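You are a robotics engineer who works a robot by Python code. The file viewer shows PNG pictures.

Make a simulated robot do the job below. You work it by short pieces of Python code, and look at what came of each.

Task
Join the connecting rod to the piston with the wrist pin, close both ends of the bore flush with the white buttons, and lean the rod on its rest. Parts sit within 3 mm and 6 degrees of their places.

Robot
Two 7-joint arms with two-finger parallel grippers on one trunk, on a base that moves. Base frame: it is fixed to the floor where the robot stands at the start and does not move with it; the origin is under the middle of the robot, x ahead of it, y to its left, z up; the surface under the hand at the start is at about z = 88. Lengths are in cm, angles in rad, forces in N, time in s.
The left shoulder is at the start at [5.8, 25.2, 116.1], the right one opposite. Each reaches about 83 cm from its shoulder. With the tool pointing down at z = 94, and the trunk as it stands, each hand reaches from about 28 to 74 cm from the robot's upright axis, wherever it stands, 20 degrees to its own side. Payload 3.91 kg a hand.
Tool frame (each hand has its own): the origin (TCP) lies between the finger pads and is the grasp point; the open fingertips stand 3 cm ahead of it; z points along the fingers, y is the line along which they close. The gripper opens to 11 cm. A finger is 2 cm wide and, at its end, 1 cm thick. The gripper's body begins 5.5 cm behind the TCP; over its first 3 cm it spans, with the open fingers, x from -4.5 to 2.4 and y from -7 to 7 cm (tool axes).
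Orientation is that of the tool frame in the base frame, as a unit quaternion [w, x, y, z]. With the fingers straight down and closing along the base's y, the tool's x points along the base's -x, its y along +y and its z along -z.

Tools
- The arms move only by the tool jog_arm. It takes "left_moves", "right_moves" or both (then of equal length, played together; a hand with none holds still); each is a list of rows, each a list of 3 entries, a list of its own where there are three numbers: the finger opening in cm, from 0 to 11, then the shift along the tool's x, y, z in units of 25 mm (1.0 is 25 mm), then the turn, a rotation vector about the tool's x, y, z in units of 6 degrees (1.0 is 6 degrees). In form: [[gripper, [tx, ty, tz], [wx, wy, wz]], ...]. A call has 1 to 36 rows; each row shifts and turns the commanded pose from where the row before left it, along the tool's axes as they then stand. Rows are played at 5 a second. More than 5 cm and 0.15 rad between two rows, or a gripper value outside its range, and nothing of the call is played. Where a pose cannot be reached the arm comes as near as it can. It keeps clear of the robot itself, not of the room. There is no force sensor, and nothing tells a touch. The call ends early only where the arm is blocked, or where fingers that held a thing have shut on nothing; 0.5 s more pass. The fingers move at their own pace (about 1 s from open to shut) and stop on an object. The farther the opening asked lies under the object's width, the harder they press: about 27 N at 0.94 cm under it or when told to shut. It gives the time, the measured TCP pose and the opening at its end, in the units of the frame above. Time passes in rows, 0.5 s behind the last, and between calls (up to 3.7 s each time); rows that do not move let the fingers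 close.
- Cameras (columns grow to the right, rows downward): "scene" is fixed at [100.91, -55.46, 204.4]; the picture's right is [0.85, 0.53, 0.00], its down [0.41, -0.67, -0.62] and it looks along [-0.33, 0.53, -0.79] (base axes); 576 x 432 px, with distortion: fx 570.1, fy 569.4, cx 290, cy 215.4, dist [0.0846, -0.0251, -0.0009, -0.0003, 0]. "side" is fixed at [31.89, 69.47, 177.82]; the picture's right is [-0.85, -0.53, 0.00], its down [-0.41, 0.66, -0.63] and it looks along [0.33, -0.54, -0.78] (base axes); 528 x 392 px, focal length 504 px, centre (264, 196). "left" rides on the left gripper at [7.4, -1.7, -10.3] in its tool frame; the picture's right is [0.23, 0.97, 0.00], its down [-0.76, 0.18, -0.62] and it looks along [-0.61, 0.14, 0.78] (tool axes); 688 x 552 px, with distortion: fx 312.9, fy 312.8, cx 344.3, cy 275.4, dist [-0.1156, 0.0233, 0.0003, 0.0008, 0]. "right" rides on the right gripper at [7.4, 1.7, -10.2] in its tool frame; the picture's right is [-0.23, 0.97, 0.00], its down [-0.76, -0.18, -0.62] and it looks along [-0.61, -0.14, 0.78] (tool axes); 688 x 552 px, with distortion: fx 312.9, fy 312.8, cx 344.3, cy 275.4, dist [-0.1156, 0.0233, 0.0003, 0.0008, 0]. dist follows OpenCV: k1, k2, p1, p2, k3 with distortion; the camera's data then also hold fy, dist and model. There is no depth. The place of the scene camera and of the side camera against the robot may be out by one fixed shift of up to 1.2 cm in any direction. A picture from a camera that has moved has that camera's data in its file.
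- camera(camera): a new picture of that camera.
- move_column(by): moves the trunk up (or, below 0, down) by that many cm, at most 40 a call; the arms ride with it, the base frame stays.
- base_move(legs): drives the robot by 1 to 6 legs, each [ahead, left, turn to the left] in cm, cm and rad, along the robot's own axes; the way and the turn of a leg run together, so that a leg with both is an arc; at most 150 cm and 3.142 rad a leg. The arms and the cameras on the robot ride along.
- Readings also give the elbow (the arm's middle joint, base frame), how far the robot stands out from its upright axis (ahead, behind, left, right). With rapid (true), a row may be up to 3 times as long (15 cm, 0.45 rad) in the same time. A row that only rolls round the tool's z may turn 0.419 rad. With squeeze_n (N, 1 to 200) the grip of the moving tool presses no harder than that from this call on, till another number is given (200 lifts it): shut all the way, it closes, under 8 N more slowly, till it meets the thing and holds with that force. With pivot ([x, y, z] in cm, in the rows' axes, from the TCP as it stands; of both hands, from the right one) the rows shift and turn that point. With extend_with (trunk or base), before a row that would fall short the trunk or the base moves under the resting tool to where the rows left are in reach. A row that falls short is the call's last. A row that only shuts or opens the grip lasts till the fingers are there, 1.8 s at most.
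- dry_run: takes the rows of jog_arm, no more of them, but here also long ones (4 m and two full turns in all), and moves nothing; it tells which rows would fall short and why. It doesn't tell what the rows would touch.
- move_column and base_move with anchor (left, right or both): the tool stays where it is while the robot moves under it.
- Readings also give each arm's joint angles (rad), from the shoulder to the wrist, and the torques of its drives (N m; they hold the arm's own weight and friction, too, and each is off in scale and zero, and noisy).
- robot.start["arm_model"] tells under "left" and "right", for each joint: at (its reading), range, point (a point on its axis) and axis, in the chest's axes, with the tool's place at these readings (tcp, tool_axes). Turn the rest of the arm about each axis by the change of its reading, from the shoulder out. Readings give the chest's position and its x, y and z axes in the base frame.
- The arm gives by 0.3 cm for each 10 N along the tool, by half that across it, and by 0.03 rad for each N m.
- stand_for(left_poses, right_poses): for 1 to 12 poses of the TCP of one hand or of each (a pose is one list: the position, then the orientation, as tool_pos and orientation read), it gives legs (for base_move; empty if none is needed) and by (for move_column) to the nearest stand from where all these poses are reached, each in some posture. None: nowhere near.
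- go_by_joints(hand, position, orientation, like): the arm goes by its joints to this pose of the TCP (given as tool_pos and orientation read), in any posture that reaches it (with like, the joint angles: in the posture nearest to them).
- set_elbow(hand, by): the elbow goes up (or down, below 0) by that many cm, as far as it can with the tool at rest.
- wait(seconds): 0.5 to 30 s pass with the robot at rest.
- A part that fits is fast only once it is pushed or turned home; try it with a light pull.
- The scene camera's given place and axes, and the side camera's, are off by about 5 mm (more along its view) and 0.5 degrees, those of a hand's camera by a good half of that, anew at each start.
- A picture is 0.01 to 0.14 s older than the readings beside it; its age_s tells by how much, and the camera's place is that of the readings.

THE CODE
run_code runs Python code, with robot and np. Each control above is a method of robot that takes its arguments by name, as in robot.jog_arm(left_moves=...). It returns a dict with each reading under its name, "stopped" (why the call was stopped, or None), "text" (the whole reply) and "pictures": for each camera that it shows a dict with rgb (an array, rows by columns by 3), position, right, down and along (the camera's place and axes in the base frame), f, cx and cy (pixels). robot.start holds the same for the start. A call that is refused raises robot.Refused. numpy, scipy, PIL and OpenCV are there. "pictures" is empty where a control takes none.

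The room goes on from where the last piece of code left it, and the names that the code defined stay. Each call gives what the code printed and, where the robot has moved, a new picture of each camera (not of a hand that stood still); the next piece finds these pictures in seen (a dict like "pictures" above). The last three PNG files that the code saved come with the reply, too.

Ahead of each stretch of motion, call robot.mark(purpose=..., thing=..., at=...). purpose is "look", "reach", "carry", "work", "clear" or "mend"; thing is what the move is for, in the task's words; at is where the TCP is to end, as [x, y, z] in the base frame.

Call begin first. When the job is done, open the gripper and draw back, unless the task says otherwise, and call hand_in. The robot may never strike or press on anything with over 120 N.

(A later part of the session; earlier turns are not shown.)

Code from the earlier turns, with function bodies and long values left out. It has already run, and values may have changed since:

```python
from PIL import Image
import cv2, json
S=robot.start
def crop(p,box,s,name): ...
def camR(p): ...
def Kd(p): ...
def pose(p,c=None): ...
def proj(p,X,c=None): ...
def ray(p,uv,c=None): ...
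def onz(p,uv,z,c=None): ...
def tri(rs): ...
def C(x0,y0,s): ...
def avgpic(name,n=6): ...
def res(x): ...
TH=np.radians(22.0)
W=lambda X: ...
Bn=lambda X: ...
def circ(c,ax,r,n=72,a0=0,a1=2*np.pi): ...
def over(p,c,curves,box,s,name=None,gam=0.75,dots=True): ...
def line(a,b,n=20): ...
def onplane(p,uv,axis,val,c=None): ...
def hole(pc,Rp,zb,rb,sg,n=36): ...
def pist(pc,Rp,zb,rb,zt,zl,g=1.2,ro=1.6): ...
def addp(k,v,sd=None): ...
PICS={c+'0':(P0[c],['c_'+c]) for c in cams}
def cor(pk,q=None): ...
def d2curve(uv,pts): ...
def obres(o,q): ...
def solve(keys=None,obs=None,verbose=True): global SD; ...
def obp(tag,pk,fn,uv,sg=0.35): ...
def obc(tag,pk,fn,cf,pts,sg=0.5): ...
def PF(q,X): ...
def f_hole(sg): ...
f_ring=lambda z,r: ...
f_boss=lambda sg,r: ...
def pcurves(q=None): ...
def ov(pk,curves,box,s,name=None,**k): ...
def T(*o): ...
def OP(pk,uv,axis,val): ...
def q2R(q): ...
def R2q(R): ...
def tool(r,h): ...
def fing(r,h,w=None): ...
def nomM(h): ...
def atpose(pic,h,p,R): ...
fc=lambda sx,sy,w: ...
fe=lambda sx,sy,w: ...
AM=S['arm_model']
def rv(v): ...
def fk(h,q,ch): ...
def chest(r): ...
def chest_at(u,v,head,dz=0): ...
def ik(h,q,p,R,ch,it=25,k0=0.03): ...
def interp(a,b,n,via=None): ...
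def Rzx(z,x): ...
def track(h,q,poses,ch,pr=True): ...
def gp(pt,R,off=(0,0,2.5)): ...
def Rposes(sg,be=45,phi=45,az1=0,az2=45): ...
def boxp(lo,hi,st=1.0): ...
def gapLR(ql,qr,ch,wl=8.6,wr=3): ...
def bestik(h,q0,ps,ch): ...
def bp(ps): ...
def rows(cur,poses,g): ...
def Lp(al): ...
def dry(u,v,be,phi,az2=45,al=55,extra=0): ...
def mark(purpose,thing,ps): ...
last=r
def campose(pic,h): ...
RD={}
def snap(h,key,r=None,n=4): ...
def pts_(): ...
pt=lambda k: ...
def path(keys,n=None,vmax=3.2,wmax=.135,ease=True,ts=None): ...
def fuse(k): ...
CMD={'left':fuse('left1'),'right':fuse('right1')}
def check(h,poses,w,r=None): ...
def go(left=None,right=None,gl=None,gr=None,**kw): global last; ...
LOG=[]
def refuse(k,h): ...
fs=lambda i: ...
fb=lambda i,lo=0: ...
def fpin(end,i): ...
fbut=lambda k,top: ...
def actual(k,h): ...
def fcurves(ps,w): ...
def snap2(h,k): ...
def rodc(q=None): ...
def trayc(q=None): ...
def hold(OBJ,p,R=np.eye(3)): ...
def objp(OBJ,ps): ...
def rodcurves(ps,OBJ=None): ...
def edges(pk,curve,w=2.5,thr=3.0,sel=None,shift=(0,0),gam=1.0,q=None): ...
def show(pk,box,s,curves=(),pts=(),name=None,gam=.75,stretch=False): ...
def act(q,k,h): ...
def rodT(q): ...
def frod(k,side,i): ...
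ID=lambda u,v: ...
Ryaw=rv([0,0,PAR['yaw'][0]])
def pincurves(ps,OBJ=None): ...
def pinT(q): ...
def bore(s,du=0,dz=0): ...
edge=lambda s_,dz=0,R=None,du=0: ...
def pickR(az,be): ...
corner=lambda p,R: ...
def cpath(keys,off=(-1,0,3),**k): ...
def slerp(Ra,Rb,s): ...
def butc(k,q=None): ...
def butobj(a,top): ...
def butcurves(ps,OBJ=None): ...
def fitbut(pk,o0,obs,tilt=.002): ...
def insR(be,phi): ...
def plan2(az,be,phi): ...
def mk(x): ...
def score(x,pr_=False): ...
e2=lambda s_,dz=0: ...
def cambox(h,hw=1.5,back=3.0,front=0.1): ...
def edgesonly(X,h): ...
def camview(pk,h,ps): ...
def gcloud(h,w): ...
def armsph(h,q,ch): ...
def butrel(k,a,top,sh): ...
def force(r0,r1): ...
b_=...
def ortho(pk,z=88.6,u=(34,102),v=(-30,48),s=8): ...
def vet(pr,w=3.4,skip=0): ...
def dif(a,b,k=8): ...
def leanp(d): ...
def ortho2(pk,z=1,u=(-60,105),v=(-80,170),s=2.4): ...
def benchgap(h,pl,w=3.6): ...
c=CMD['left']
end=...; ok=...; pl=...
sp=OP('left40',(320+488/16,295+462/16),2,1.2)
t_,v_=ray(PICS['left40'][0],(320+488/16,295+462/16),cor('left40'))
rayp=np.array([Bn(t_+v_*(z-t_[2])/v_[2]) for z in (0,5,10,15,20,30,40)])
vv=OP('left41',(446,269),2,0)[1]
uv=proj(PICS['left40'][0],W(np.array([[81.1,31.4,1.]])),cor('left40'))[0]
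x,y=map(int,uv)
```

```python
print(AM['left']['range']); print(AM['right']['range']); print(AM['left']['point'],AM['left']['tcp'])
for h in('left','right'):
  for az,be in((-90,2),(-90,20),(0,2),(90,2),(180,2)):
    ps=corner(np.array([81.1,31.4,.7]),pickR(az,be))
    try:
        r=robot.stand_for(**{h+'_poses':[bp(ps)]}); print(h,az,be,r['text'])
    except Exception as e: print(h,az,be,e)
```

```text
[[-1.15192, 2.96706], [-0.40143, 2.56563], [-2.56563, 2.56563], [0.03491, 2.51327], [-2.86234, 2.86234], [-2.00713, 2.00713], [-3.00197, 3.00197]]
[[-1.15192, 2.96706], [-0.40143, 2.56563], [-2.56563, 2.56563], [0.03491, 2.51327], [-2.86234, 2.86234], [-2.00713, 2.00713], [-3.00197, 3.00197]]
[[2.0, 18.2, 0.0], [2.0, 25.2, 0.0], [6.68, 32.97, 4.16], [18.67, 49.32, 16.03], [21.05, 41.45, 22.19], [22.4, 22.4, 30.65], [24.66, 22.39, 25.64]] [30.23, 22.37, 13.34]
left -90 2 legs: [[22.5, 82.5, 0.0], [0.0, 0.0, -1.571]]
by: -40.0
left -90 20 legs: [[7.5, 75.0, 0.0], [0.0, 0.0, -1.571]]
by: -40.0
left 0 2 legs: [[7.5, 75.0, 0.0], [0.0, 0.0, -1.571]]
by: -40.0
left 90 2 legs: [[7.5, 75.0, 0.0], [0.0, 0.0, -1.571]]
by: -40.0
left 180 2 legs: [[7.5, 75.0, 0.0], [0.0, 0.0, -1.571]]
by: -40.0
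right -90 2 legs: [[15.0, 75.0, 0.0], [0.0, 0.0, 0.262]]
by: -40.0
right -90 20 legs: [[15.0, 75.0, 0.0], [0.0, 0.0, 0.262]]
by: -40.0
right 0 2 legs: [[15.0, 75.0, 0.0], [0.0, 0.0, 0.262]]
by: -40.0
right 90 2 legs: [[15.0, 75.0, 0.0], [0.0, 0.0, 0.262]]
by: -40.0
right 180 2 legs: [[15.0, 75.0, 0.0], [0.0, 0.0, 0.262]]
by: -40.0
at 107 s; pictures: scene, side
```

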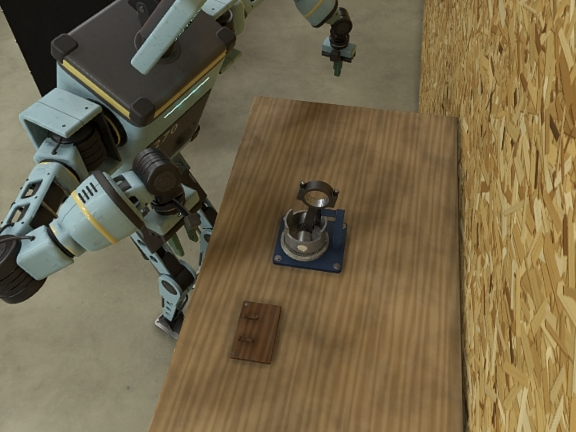

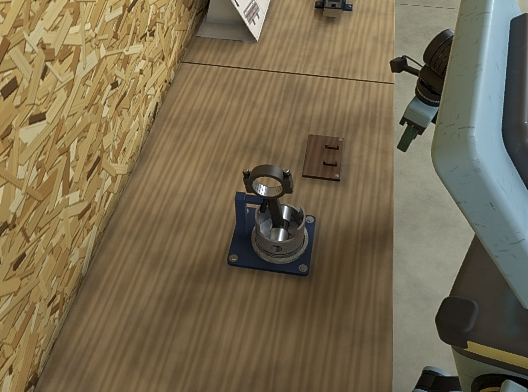

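```python
print('caster',OP('left40',(6,188),2,0))
p0,R0=CMD['left']
def camview(h,ps,X):
    pic=atpose(PICS['left41'][0],h,*ps) if h=='left' else None
    return proj(pic,W(np.array(X,float).reshape(-1,3)),cor('left41T')),Bn(pic['position'])
for cp,zd in (((62,62,58),(.15,-.42,-1)),((64,60,55),(.15,-.42,-1)),((62,58,56),(.2,-.4,-1))):
    R1=Rzx(zd,[-.1,1,0]); ps=corner(np.array(cp,float),R1)
    pl=path([CMD['left'],ps]); print(len(pl),camview('left',ps,[[81,31.4,1],[74,43.5,22],[43,44,0],[96,44,0]]),benchgap('left',pl,0)); check('left',pl,0)
    print(robot.dry_run(left_moves=rows(CMD['left'],pl,0))['text'])
```

```text
caster [-35.039 102.915   0.   ]
8 (array([[374.802, 125.134],
       [372.307, 134.28 ],
       [209.818,  19.425],
       [456.684,  95.977]]), array([58.088, 74.627, 66.618])) 15.401065911994216
left umax 66.6 zmin 57.1 jmarg 0.00 fixture 52.3 [ 0.51  1.28 -1.2   1.03  2.82 -0.6  -2.42]
every row is in reach
9 (array([[370.951, 123.994],
       [366.487, 133.311],
       [194.037,  11.689],
       [457.136,  93.11 ]]), array([60.088, 72.627, 63.618])) 13.401065911994216
left umax 68.6 zmin 54.1 jmarg 0.00 fixture 51.1 [ 0.62  1.15 -1.26  0.87  2.75 -0.63 -2.38]
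every row is in reach
9 (array([[368.915, 116.411],
       [370.849, 122.026],
       [188.816,   5.297],
       [453.851,  82.637]]), array([57.639, 70.447, 64.663])) 11.349683006555253
left umax 66.4 zmin 55.1 jmarg 0.00 fixture 52.1 [ 0.49  1.25 -1.17  1.14  2.78 -0.42 -2.39]
every row is in reach
at 107 s; pictures: scene, side
```

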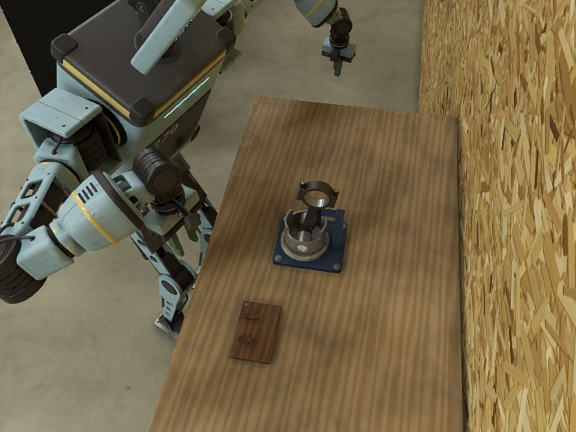

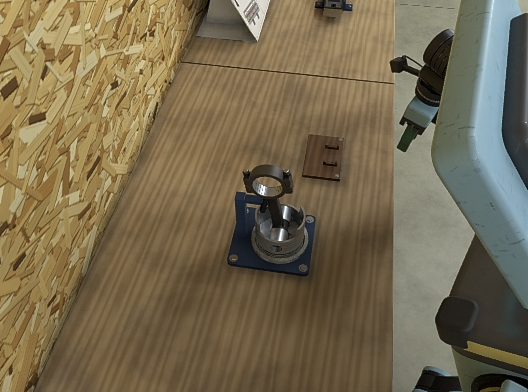

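```python
R1=Rzx((.15,-.7,-1),[-.15,1,0]); ps=corner(np.array((63,69,54.)),R1)
pl=path([CMD['left'],ps]); print(len(pl),camview('left',ps,[[81,31.4,1],[75,45,17],[75,42,17],[43,44,0],[96,44,0]]),benchgap('left',pl,0)); check('left',pl,0)
t=robot.dry_run(left_moves=rows(CMD['left'],pl,0))['text']; print(t)
if t.startswith('every') and benchgap('left',pl,0)>8:
    mark('mend','white button',ps); go(left=pl)
    snap('left','left42'); show('left42',(0,0,688,552),2,name='a.png',gam=.7)
    uv=proj(PICS['left42'][0],W(np.array([[81.1,31.4,1.]])),cor('left42'))[0]; print(uv); x,y=map(int,uv)
    show('left42',(x-50,y-40,x+50,y+40),11,name='c.png',gam=.8,stretch=True)
```

```text
8 (array([[381.704, 102.481],
       [380.279, 104.625],
       [373.105, 116.298],
       [212.72 , -18.673],
       [469.652,  82.697]]), array([58.905, 83.083, 59.823])) 5.66831890371113
left umax 67.8 zmin 52.8 jmarg 0.00 fixture 48.3 [ 0.69  0.85 -0.66  0.03  2.33 -1.41 -2.55]
left hand would fall short: row 5, 6, 7, 8 (row 5: joint 5 at its end (1 is at the shoulder); short by 1.2 cm and 0.035 rad; the last pose is in reach with the trunk moved by -20.0 cm; with extend_with the robot looks for a place from which the rows are in reach)
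at 107 s; pictures: scene, side
```

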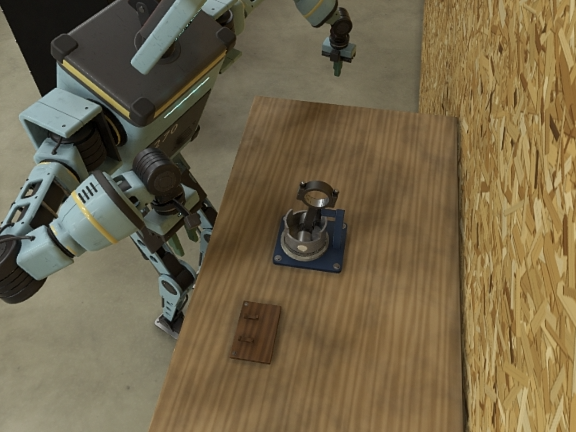

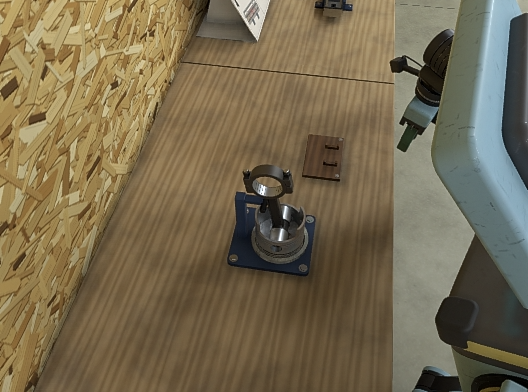

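```python
import time
bx=np.array([8.69,20.75,0])
def okstand(p,zd):
    R=Rzx(zd,[1,0,.01]); r=robot.stand_for(left_poses=[[*map(float,bx+p),*R2q(R)]]); return r.get('legs')==[],r.get('by')
t0=time.time(); out=[]
c0=np.array([15,25.2,70.])
for d in ((.8,0,-1),(.3,.8,-1),(0,.5,-1),(.4,.3,-1)):
    d=np.array(d,float); d/=np.linalg.norm(d); lo,hi=70,110
    for i in range(5):
        m=(lo+hi)/2
        try: o,by=okstand(c0+d*m,d)
        except Exception as e: o,by=False,str(e)
        if o: lo=m; b_=by
        else: hi=m
    out.append(c0+d*lo); print(d,lo,c0+d*lo,b_,by,time.time()-t0)
print([(np.round(r['chest position'],1),np.round(r['chest axes'][2],3),r['trunk travel left (down, up)']) for r,_ in LOG[::8]])
```

```text
[ 0.625  0.    -0.781] 75.0 [61.852 25.2   11.435] -40.0 -40.0 1.176621437072754
[ 0.228  0.608 -0.76 ] 75.0 [32.106 70.817 12.979] -40.0 -40.0 2.5440282821655273
[ 0.     0.447 -0.894] 73.75 [15.    58.182  4.036] -40.0 -40.0 3.76387357711792
[ 0.358  0.268 -0.894] 75.0 [41.833 45.325  2.918] -40.0 -40.0 4.984963655471802
[(array([ 12.8,  20.7, 116.9]), array([ 0.415, -0.   ,  0.91 ]), [-42.2, 9.2]), (array([ 12.8,  20.7, 116.9]), array([ 0.412, -0.   ,  0.911]), [-42.2, 9.2]), (array([ 12.9,  20.7, 116.9]), array([ 0.414, -0.   ,  0.91 ]), [-42.2, 9.2]), (array([ 12.8,  20.8, 117.1]), array([ 0.412, -0.   ,  0.911]), [-42.2, 9.2]), (array([ 12.9,  20.6, 116.8]), array([0.414, 0.   , 0.91 ]), [-42.2, 9.2])]
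at 107 s; pictures: scene, side
```

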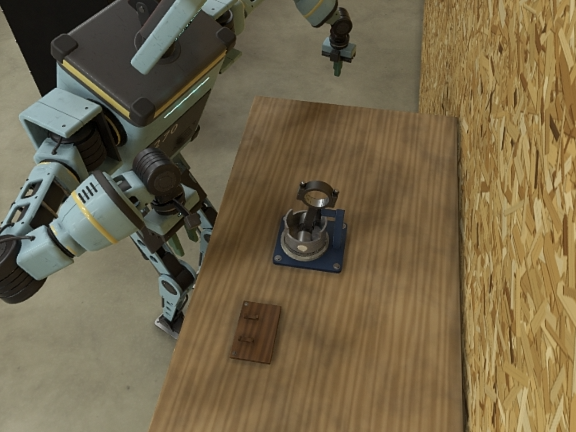

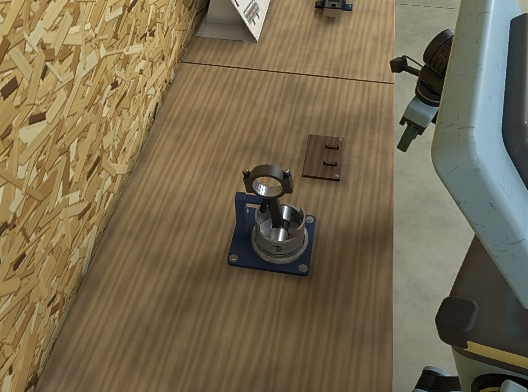

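```python
def srel(ps):
    c=ps[0]+ps[1]@np.array([-1,0,3.]); d=Ryaw.T@(c-bore(0,0,0)); return np.round([d[1],d[0],d[2]],2)
for i,(r,c) in enumerate(LOG):
    s=srel(c['right'])
    if abs(s[0])<12 and abs(s[1])<6 and abs(s[2])<8: print(i,r['clock'],'cmd',s,'read',srel(tool(r,'right')),'w',r['right_gripper_width'],r['right_joint torques'])
print([(k,(v['r'] if 'r' in v else v)['clock']) for k,v in RD.items() if isinstance(v,dict)])
```

```text
7 24.2 cmd [-9.41  0.04  0.63] read [-9.29 -0.15  0.54] w 2.26 [18.15, -1.56, 8.77, -2.47, 0.76, -0.07, -0.03]
8 25.7 cmd [-8.31  0.04  0.63] read [-8.39  0.11  0.59] w 2.26 [17.96, -2.0, 8.97, -2.55, 0.78, 0.03, -0.13]
9 27.7 cmd [-4.99  0.04  0.63] read [-5.05  0.05  0.56] w 2.26 [17.29, -2.02, 8.39, -1.94, 0.57, -0.01, -0.15]
10 31.7 cmd [-7.8 -0.   0. ] read [-7.79 -0.02  0.09] w 0.0 [18.27, -1.87, 8.61, -1.63, 0.68, -0.16, -0.05]
11 33.2 cmd [-5.7 -0.   0. ] read [-5.71  0.02 -0.  ] w 0.0 [17.41, -2.03, 8.79, -2.4, 0.6, -0.06, -0.08]
12 34.3 cmd [-4.62  0.    0.  ] read [-4.61 -0.13  0.08] w 0.0 [18.0, -1.87, 8.84, -1.89, 0.54, -0.18, -0.09]
16 45.5 cmd [-8.75 -0.17 -1.32] read [-8.71 -0.08 -1.32] w 2.19 [18.28, 0.09, 8.91, -0.69, 0.5, -0.14, -0.05]
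17 47.1 cmd [-6.04  0.   -0.07] read [-6.09 -0.08 -0.19] w 2.19 [17.32, -1.11, 8.94, -1.38, 0.59, -0.08, -0.14]
18 48.8 cmd [-4.97  0.02 -0.09] read [-5.03  0.09 -0.2 ] w 2.19 [17.24, -1.33, 9.05, -0.69, 0.63, -0.17, -0.08]
19 51.6 cmd [-4.88  0.    0.03] read [-5.05  0.06 -0.12] w 1.29 [17.15, -1.56, 9.12, -0.64, 0.56, -0.35, -0.12]
23 64.4 cmd [ 8.1  -0.07 -0.07] read [ 8.17  0.02 -0.28] w 2.21 [13.52, 1.45, 7.46, -1.69, -0.72, 0.41, -0.03]
24 65.5 cmd [ 6.02  0.04 -0.02] read [ 6.04  0.17 -0.23] w 2.21 [13.82, 0.95, 7.22, -1.94, -0.64, 0.48, -0.06]
25 67.0 cmd [ 4.99  0.04 -0.02] read [ 5.16  0.09 -0.21] w 2.21 [13.63, 0.92, 7.25, -1.79, -0.37, 0.52, -0.03]
26 69.7 cmd [ 4.86 -0.    0.  ] read [ 4.96  0.09 -0.1 ] w 1.32 [13.36, 2.02, 6.9, -2.41, -0.67, 0.42, -0.01]
30 81.7 cmd [6.31 0.04 0.01] read [6.4  0.18 0.03] w 2.25 [13.03, 0.85, 7.01, -2.36, -0.73, 0.54, -0.04]
31 82.2 cmd [6.08 0.01 0.01] read [ 6.17  0.12 -0.07] w 2.25 [13.77, 1.62, 7.3, -2.1, -0.66, 0.44, -0.06]
32 83.8 cmd [4.9  0.01 0.01] read [ 4.98  0.   -0.09] w 2.25 [13.7, 1.3, 6.19, -2.09, -0.34, 0.68, -0.05]
33 85.2 cmd [ 5.85 -0.    0.  ] read [ 5.92  0.15 -0.2 ] w 3.41 [13.08, 1.31, 7.37, -2.71, -0.57, 0.54, -0.07]
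[('left1', 2.3), ('right1', 2.3), ('left2', 9.2), ('right2', 9.2), ('left3', 11.2), ('right3', 11.2), ('left4', 12.3), ('right4', 12.3), ('left5', 13.6), ('left6', 20.1), ('right6', 20.1), ('scene6', 20.1), ('side6', 20.1), ('left7', 22.2), ('right7', 22.2), ('scene7', 22.2), ('left8', 22.7), ('right8', 22.7), ('right9', 24.2), ('scene9', 24.2), ('right10', 25.7), ('right11', 27.7), ('right12', 31.7), ('scene13', 33.2), ('right14', 39.0), ('scene14', 39.0), ('side14', 39.0), ('right15', 40.3), ('scene15', 40.3), ('side15', 40.3), ('right16', 40.9), ('right17', 45.5), ('scene17', 45.5), ('side17', 45.5), ('right18', 47.1), ('right19', 48.8), ('right20', 51.6), ('right21', 57.2), ('scene21', 57.2), ('side21', 57.2), ('right22', 58.3), ('right23', 58.9), ('right24', 64.4), ('scene24', 64.4), ('side24', 64.4), ('right25', 65.5), ('right26', 67.0), ('right27', 69.7), ('scene27', 69.7), ('side27', 69.7), ('left27', 69.7), ('right28', 74.4), ('scene28', 74.4), ('right29', 75.4), ('right30', 76.6), ('right31', 81.7), ('right32', 82.2), ('right33', 83.8), ('right34', 85.2), ('scene34', 85.2), ('side34', 85.2), ('left34', 85.2), ('right35', 85.2), ('right36', 92.1), ('scene36', 92.1), ('side36', 92.1), ('left36', 92.1), ('right37', 95.6), ('scene37', 95.6), ('side37', 95.6), ('left37', 95.6), ('left38', 98.1), ('scene38', 98.1), ('left39', 99.4), ('left40', 104.9), ('scene40', 104.9), ('side40', 104.9), ('left41', 107.1)]
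at 107 s; pictures: none, as the robot has not moved
```

```python
def tile(keys,box,s,name,nc=3):
    ims=[]
    for k in keys:
        a=show(k,box,s,gam=.8).copy(); cv2.putText(a,k,(5,20),0,.7,(255,255,0),2); ims.append(a)
    while len(ims)%nc: ims.append(ims[0]*0)
    Image.fromarray(np.vstack([np.hstack(ims[i:i+nc]) for i in range(0,len(ims),nc)])).save(name)
tile(['right18','right19','right20','right25','right26','right27'],(290,160,400,270),5,'a.png')
tile(['right32','right33','right34','right35'],(295,165,395,265),7,'b.png',2)
```

```text
at 107 s; pictures: a.png, b.png
```

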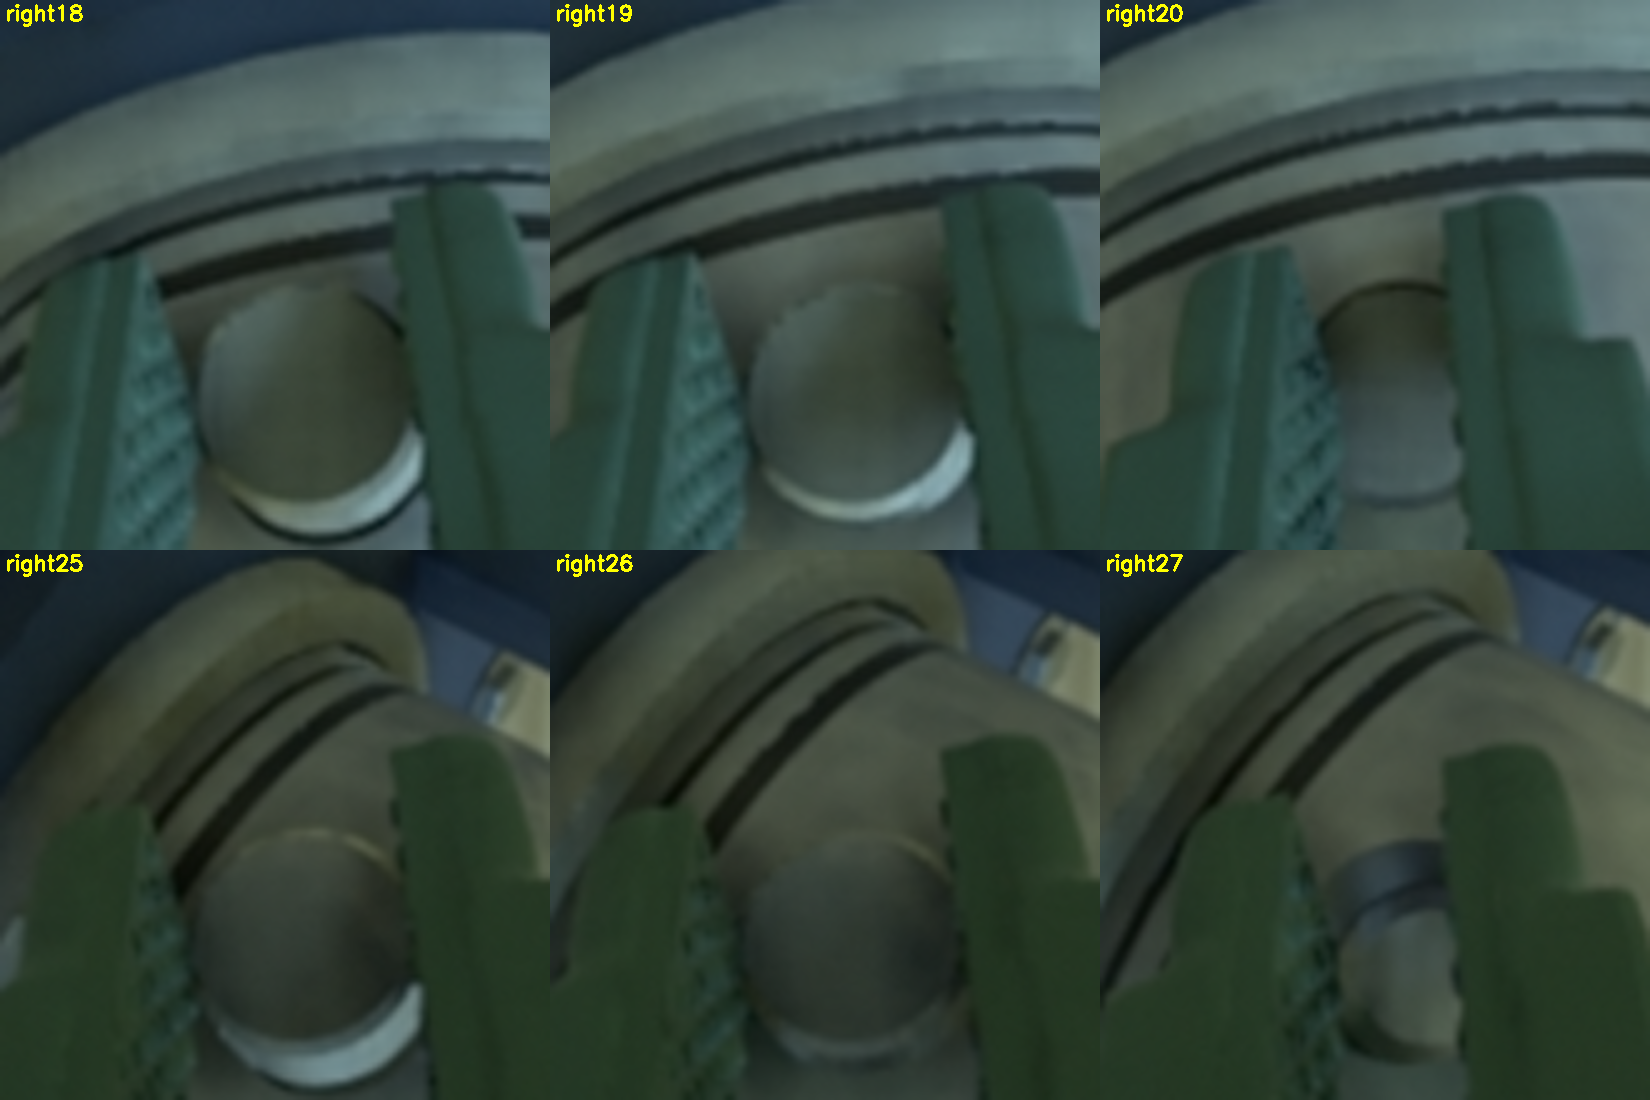

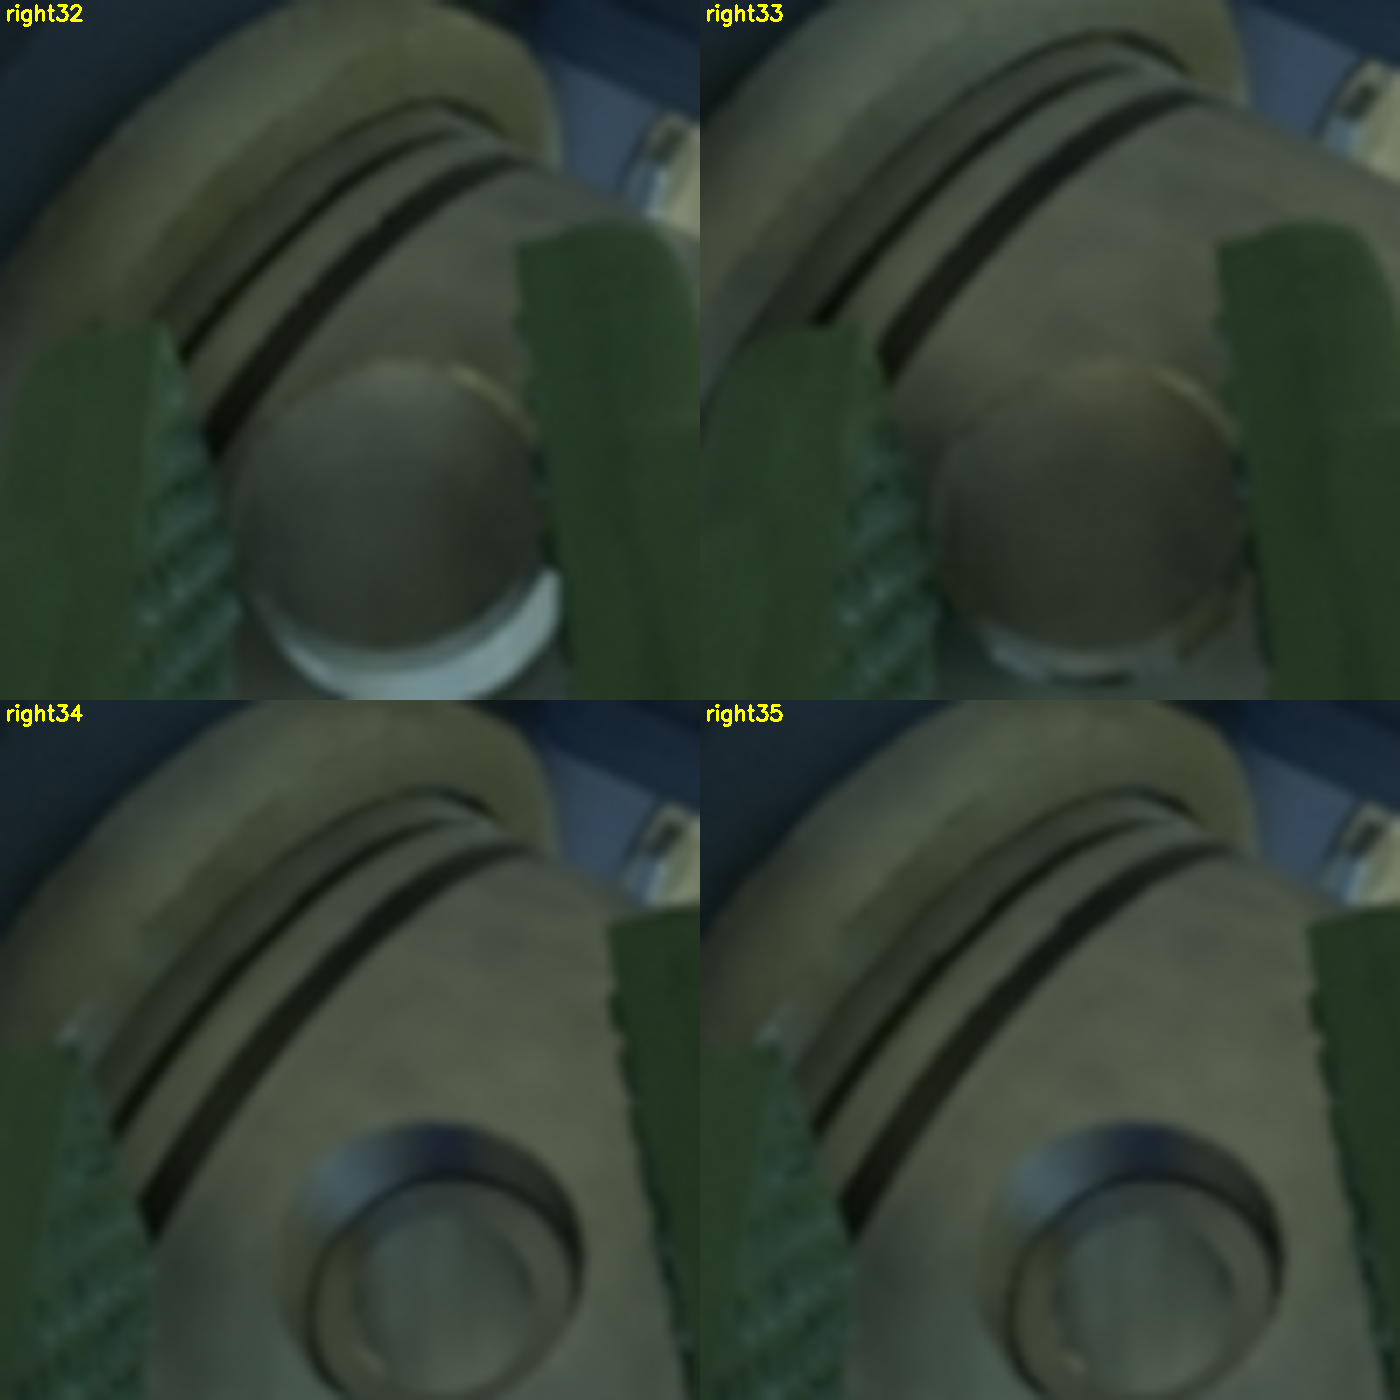

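```python
def rpose(r=None):
    x,y,h=(r or last)['robot x, y, heading']; p=Bn([x,y,0]); return p[0],p[1],h-TH
def rf(a,l,z,rp=None):
    u,v,ps=rp or rpose(); return np.array([u,v,0])+rv([0,0,ps])@[a,l,z]
def arcleg(a,b):
    d=rv([0,0,-a[2]])@[b[0]-a[0],b[1]-a[1],0]; th=b[2]-a[2]
    if abs(th)<1e-4: return [float(d[0]),float(d[1]),0.]
    M=np.array([[np.sin(th),-(1-np.cos(th))],[1-np.cos(th),np.sin(th)]])/th; x=np.linalg.solve(M,d[:2]); return [float(x[0]),float(x[1]),float(th)]
def rebase(r):
    global last
    last=r
    for h in('left','right'): CMD[h]=tool(r,h)
    print(r['clock'],r['stopped'],'robot',np.round(rpose(),3),'out',r['stands out'],'chest',chest(r)[0],r['chest axes'][2],r['trunk travel left (down, up)'])
    for h in('left','right'): print(h,CMD[h][0],'elbow',Bn(r[h+'_elbow']),r[h+'_joint angles'],r[h+'_gripper_width'])
a=rpose(); b=(12,78,a[2]); leg=arcleg(a,b); print(a,leg)
mark('mend','white button',(CMD['left'][0]+[b[0]-a[0],b[1]-a[1],0],None))
rebase(robot.base_move(legs=[leg]))
ps=corner(rf(33,27,76),pickR(np.degrees(rpose()[2])+50,30)); pl=path([CMD['left'],ps],vmax=4.2)
print(len(pl),ps[0],benchgap('left',pl,4)); check('left',pl,4); print(robot.dry_run(left_moves=rows(CMD['left'],pl,4))['text'])
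```

```text
(np.float64(15.830314509565557), np.float64(15.983733685476563), np.float64(-0.3859724354387525)) [-26.895185630241734, 56.01194146564572, 0.0]
113.3 stopped in leg 1: the robot was blocked (the scanner: something stands in the base's way); the commanded pose is now the measured one robot [15.433 31.416 -0.385] out [44.2, 28.1, 86.3, 62.3] chest [ 18.539  29.708 116.83 ] [0.4129, -0.0001, 0.9108] [-42.2, 9.2]
left [59.661 96.12  75.02 ] elbow [ 38.459  84.377 113.87 ] [1.986, 1.752, -2.389, 1.168, 1.937, -0.801, -2.169] 0.01
right [ 37.492  -9.097 107.87 ] elbow [ 12.94  -27.262 117.48 ] [2.039, 1.213, -1.211, 2.37, -1.401, 1.78, 1.218] 3.41
13 [55.597 43.751 79.098] 0.0
left umax 65.6 zmin 72.1 jmarg 0.11 fixture 38.8 [ 1.44  0.9  -1.81  2.36  0.51 -1.79 -0.69]
every row is in reach
at 113 s; pictures: scene, right, left, side
```

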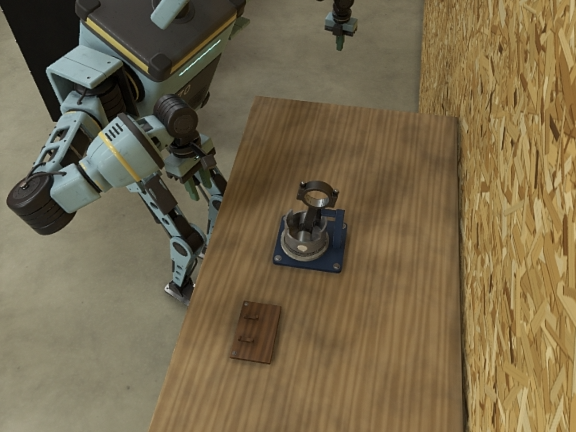

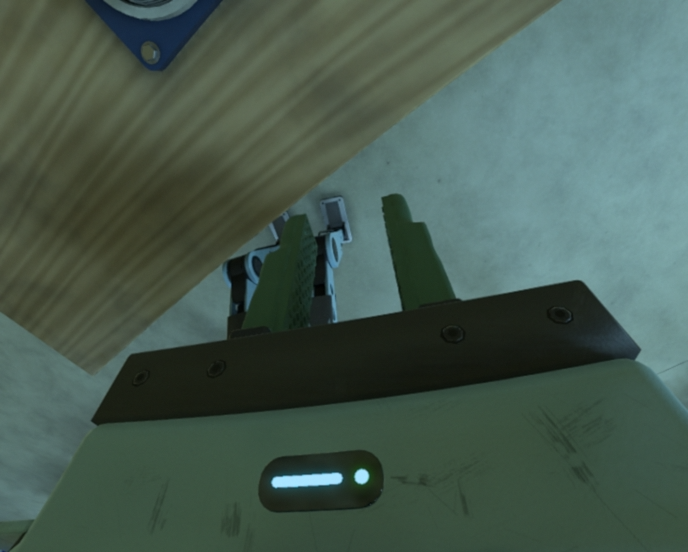

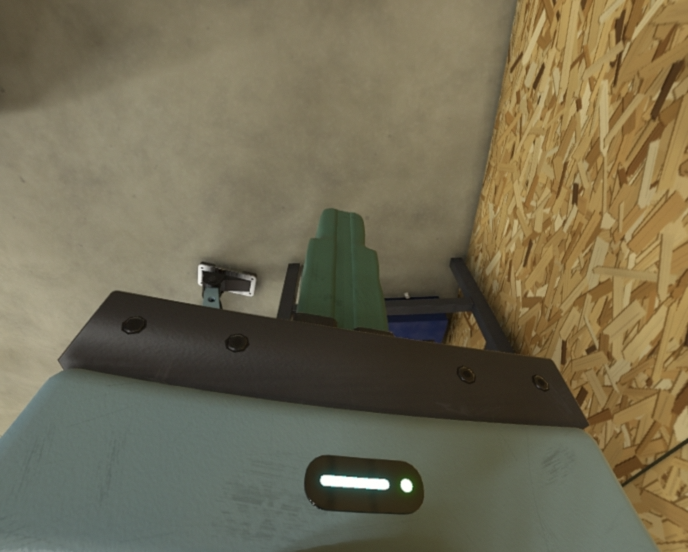

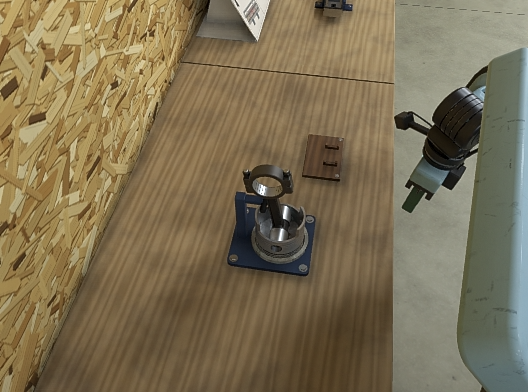

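```python
snap('left','left42'); snap('scene','scene42')
show('left42',(380,265,480,345),11,name='a.png',gam=.8,stretch=True)
print('button',OP('left42',(407.5,296),2,.8),'foot',[OP('left42',q,2,1) for q in((200,262),(257,274),(255,297),(196,284))],'leg',OP('left42',(289,264),2,0),OP('left42',(300,264),2,0))
print('black',[OP('scene42',q,2,0) for q in((57,120),(30,70),(0,10))])
show('scene42',(0,0,200,200),5,name='b.png',gam=.5)
Image.fromarray(np.hstack([ortho2(k,1,(-90,105),(-40,200),2.2) for k in('left38','left39','left40')])).save('c.png')
print(S['stands out'])
```

```text
left42 read [59.661 96.12  75.02 ] cam-read [-0.07   0.063  0.013] [-0.001  0.     0.002] fk-read [-0.104 -0.014 -0.077] [-0.001  0.001 -0.001]
button [81.541 30.524  0.8  ] foot [array([11.568, 48.457,  1.   ]), array([29.858, 42.704,  1.   ]), array([27.097, 32.642,  1.   ]), array([ 7.23 , 39.361,  1.   ])] leg [41.035 45.599  0.   ] [44.694 45.436  0.   ]
black [array([-85.376, 112.785,   0.   ]), array([-116.677,  149.156,    0.   ]), array([-159.768,  201.304,    0.   ])]
[46.2, 28.1, 56.4, 46.5]
at 113 s; pictures: a.png, b.png, c.png
```

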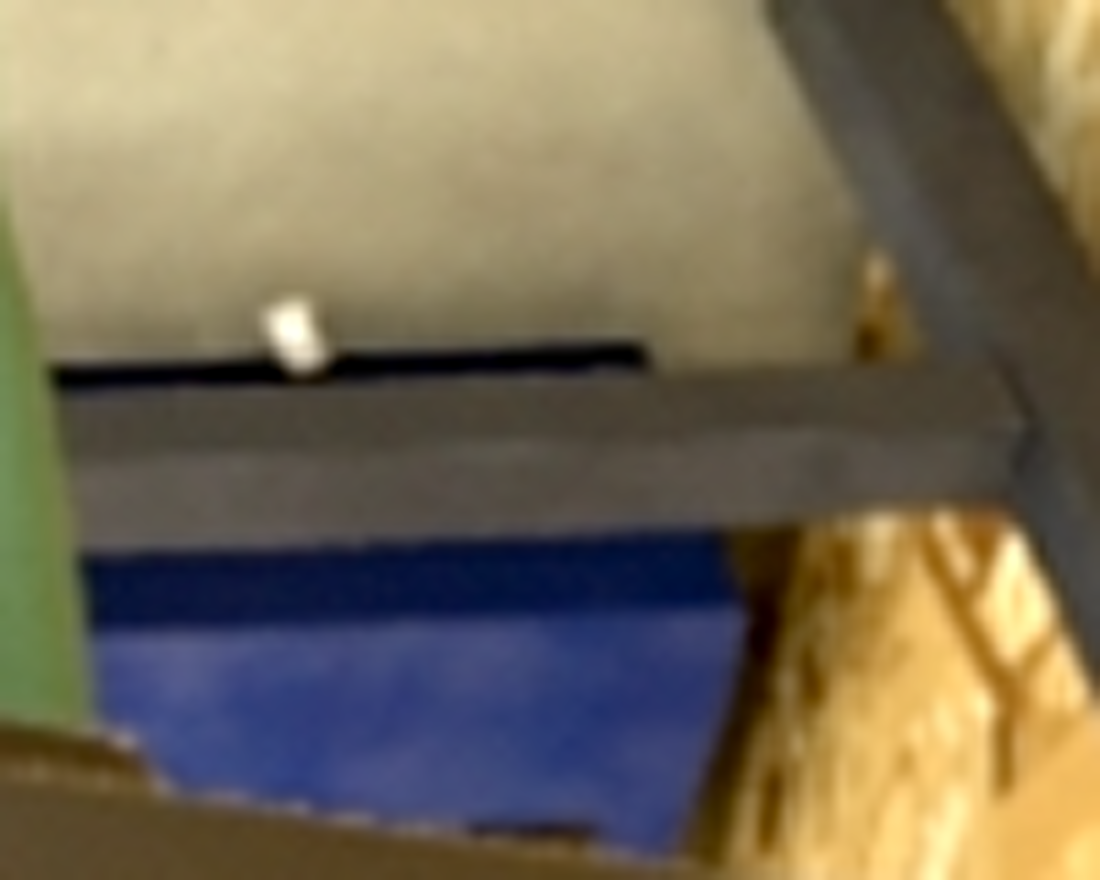

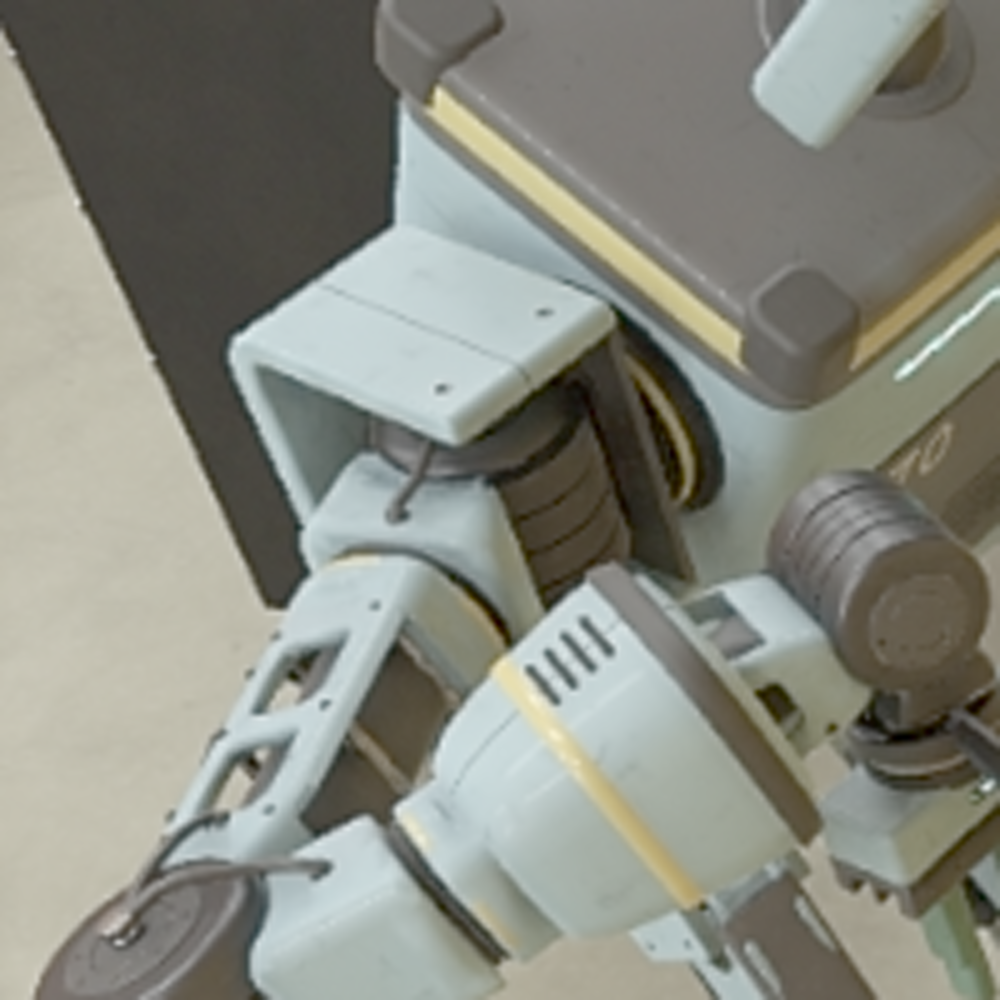

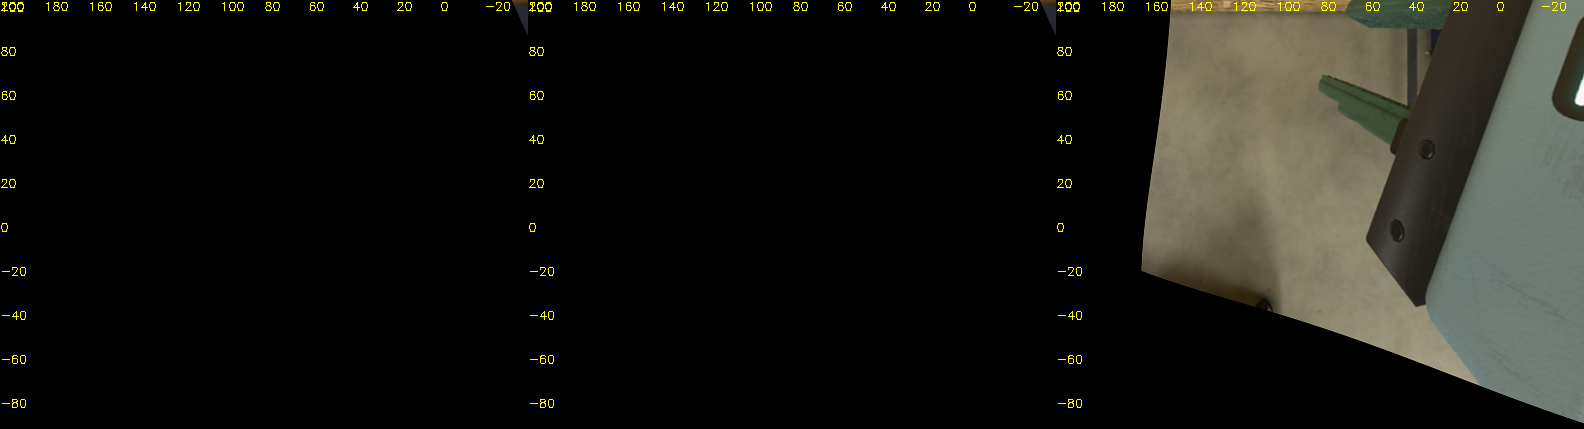

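```python
a=rpose(); b=(4,38,a[2]); c=(6,80,a[2])
mark('mend','white button',(CMD['left'][0]+[c[0]-a[0],c[1]-a[1],0],None))
rebase(robot.base_move(legs=[arcleg(a,b),arcleg(b,c)]))
ps=corner(rf(33,27,76),pickR(np.degrees(rpose()[2])+45,30)); pl=path([CMD['left'],ps],vmax=4.2)
print(len(pl),ps[0],benchgap('left',pl,4)); check('left',pl,4); print(robot.dry_run(left_moves=rows(CMD['left'],pl,4))['text'])
```

```text
118.0 None robot [ 5.905 79.777 -0.386] out [44.2, 28.2, 86.4, 62.2] chest [  9.215  78.44  116.95 ] [0.4122, 0.0001, 0.9111] [-42.2, 9.2]
left [ 50.261 144.741  74.87 ] elbow [ 29.301 133.279 113.91 ] [1.986, 1.752, -2.389, 1.168, 1.937, -0.801, -2.169] 0.01
right [ 28.103  39.499 107.87 ] elbow [  3.342  21.353 117.51 ] [2.04, 1.211, -1.211, 2.37, -1.401, 1.78, 1.218] 3.41
13 [46.058 92.121 79.098] 37.13599802656088
left umax 56.2 zmin 71.9 jmarg 0.10 fixture 88.6 [ 1.43  0.91 -1.81  2.38  0.46 -1.77 -0.77]
every row is in reach
at 118 s; pictures: scene, right, left, side
```

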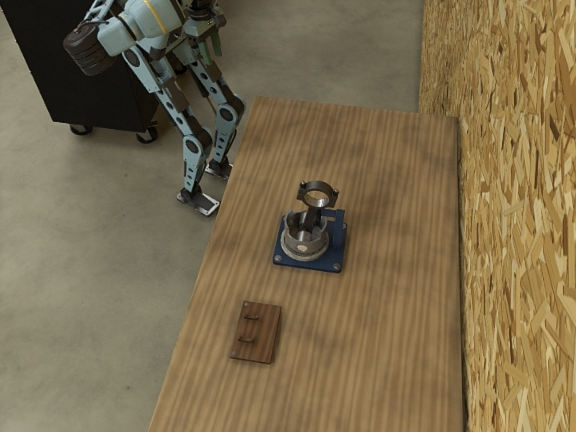

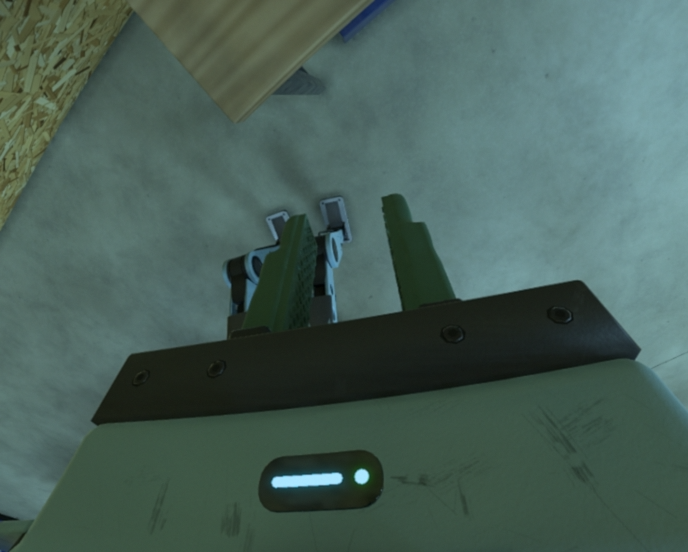

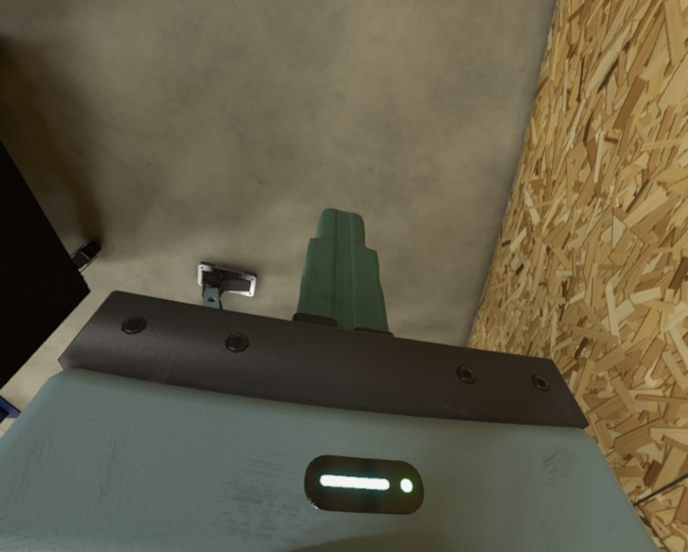

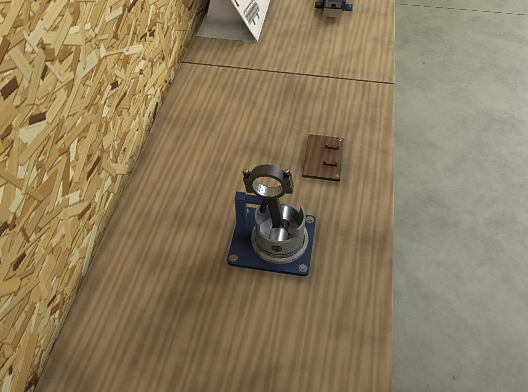

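```python
ps=corner(rf(30,25,60),pickR(np.degrees(rpose()[2])+35,25)); pl=path([CMD['left'],ps],vmax=4.2)
print(len(pl),ps[0],benchgap('left',pl,4)); check('left',pl,4); t=robot.dry_run(left_moves=rows(CMD['left'],pl,4))['text']; print(t)
if t.startswith('every'):
    mark('mend','white button',ps); r=go(left=pl,gl=4.0); print(r['stands out'],rv([0,0,-rpose()[2]])@(Bn(r['left_elbow'])-rf(0,0,0)))
```

```text
13 [42.757 91.563 63.142] 37.807051157635854
left umax 56.1 zmin 60.0 jmarg 0.25 fixture 91.2 [ 1.15  0.78 -1.9   1.98  0.18 -1.39 -0.84]
every row is in reach
t 121.1 stopped None chest [-20.58, 76.03, 116.89] [-42.2, 9.2]
left w 4.0 read-cmd [ 0.109 -0.123  0.118] [ 0.005 -0.001 -0.003] fk-cmd [ 0.183 -0.072  0.13 ] [ 0.004  0.002 -0.002] 
   q [1.323, 0.728, -2.115, 1.986, 0.237, -1.36, -0.702] tau [7.12, 2.95, 3.35, 4.92, -0.33, -0.17, -0.08]
right w 3.41 read-cmd [ 0.029 -0.141  0.06 ] [0. 0. 0.] fk-cmd [ 0.088 -0.204 -0.045] [ 0.002 -0.    -0.   ] 
   q [2.044, 1.213, -1.215, 2.37, -1.4, 1.78, 1.218] tau [8.04, -0.59, 7.18, -2.69, -0.22, -0.26, -0.14]
[44.2, 28.1, 53.0, 62.3] [25.18 45.17 98.2 ]
at 121 s; pictures: scene, left, side
```

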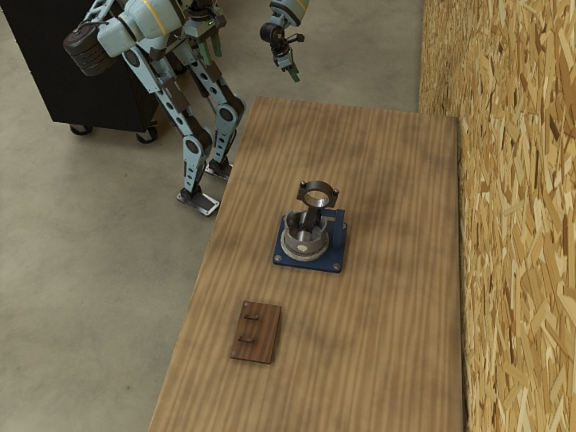

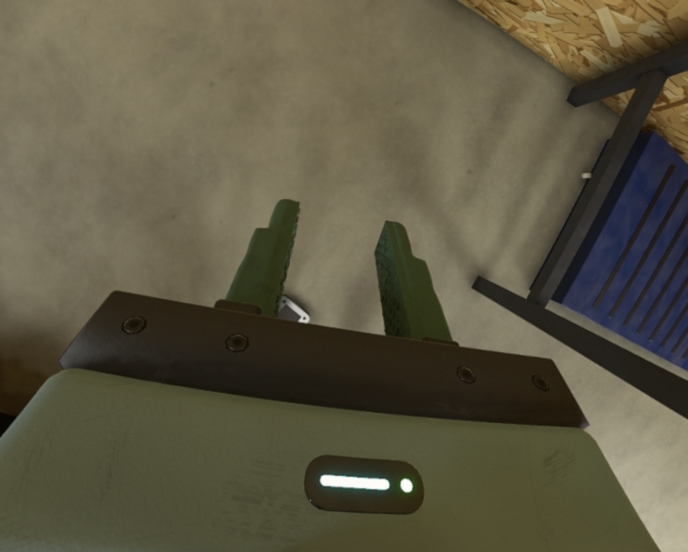

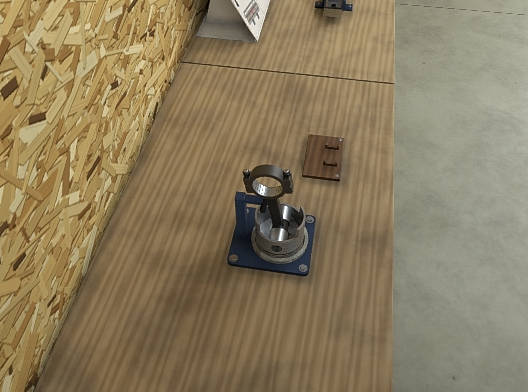

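```python
snap('left','left43')
def boxc(lo,hi):
    lo=np.array(lo,float);hi=np.array(hi,float); cs=[]
    for ax in range(3):
        o=[i for i in range(3) if i!=ax]
        for a in(lo,hi):
            for b in(lo,hi):
                p=lo.copy();p[o[0]]=a[o[0]];p[o[1]]=b[o[1]]; q=p.copy(); q[ax]=hi[ax]; cs.append(line(p,q,30))
    return cs
show('left43',(460,40,688,330),5,name='a.png',gam=.6)
show('left43',(565,155,610,195),20,name='b.png',gam=.8,stretch=True)
print(OP('left43',(587,175.5),2,1.1))
```

```text
left43 read [42.866 91.441 63.26 ] cam-read [-0.094  0.018 -0.001] [-0.001  0.003  0.003] fk-read [0.074 0.05  0.012] [-0.001  0.003  0.   ]
[81.679 30.978  1.1  ]
at 121 s; pictures: a.png, b.png
```

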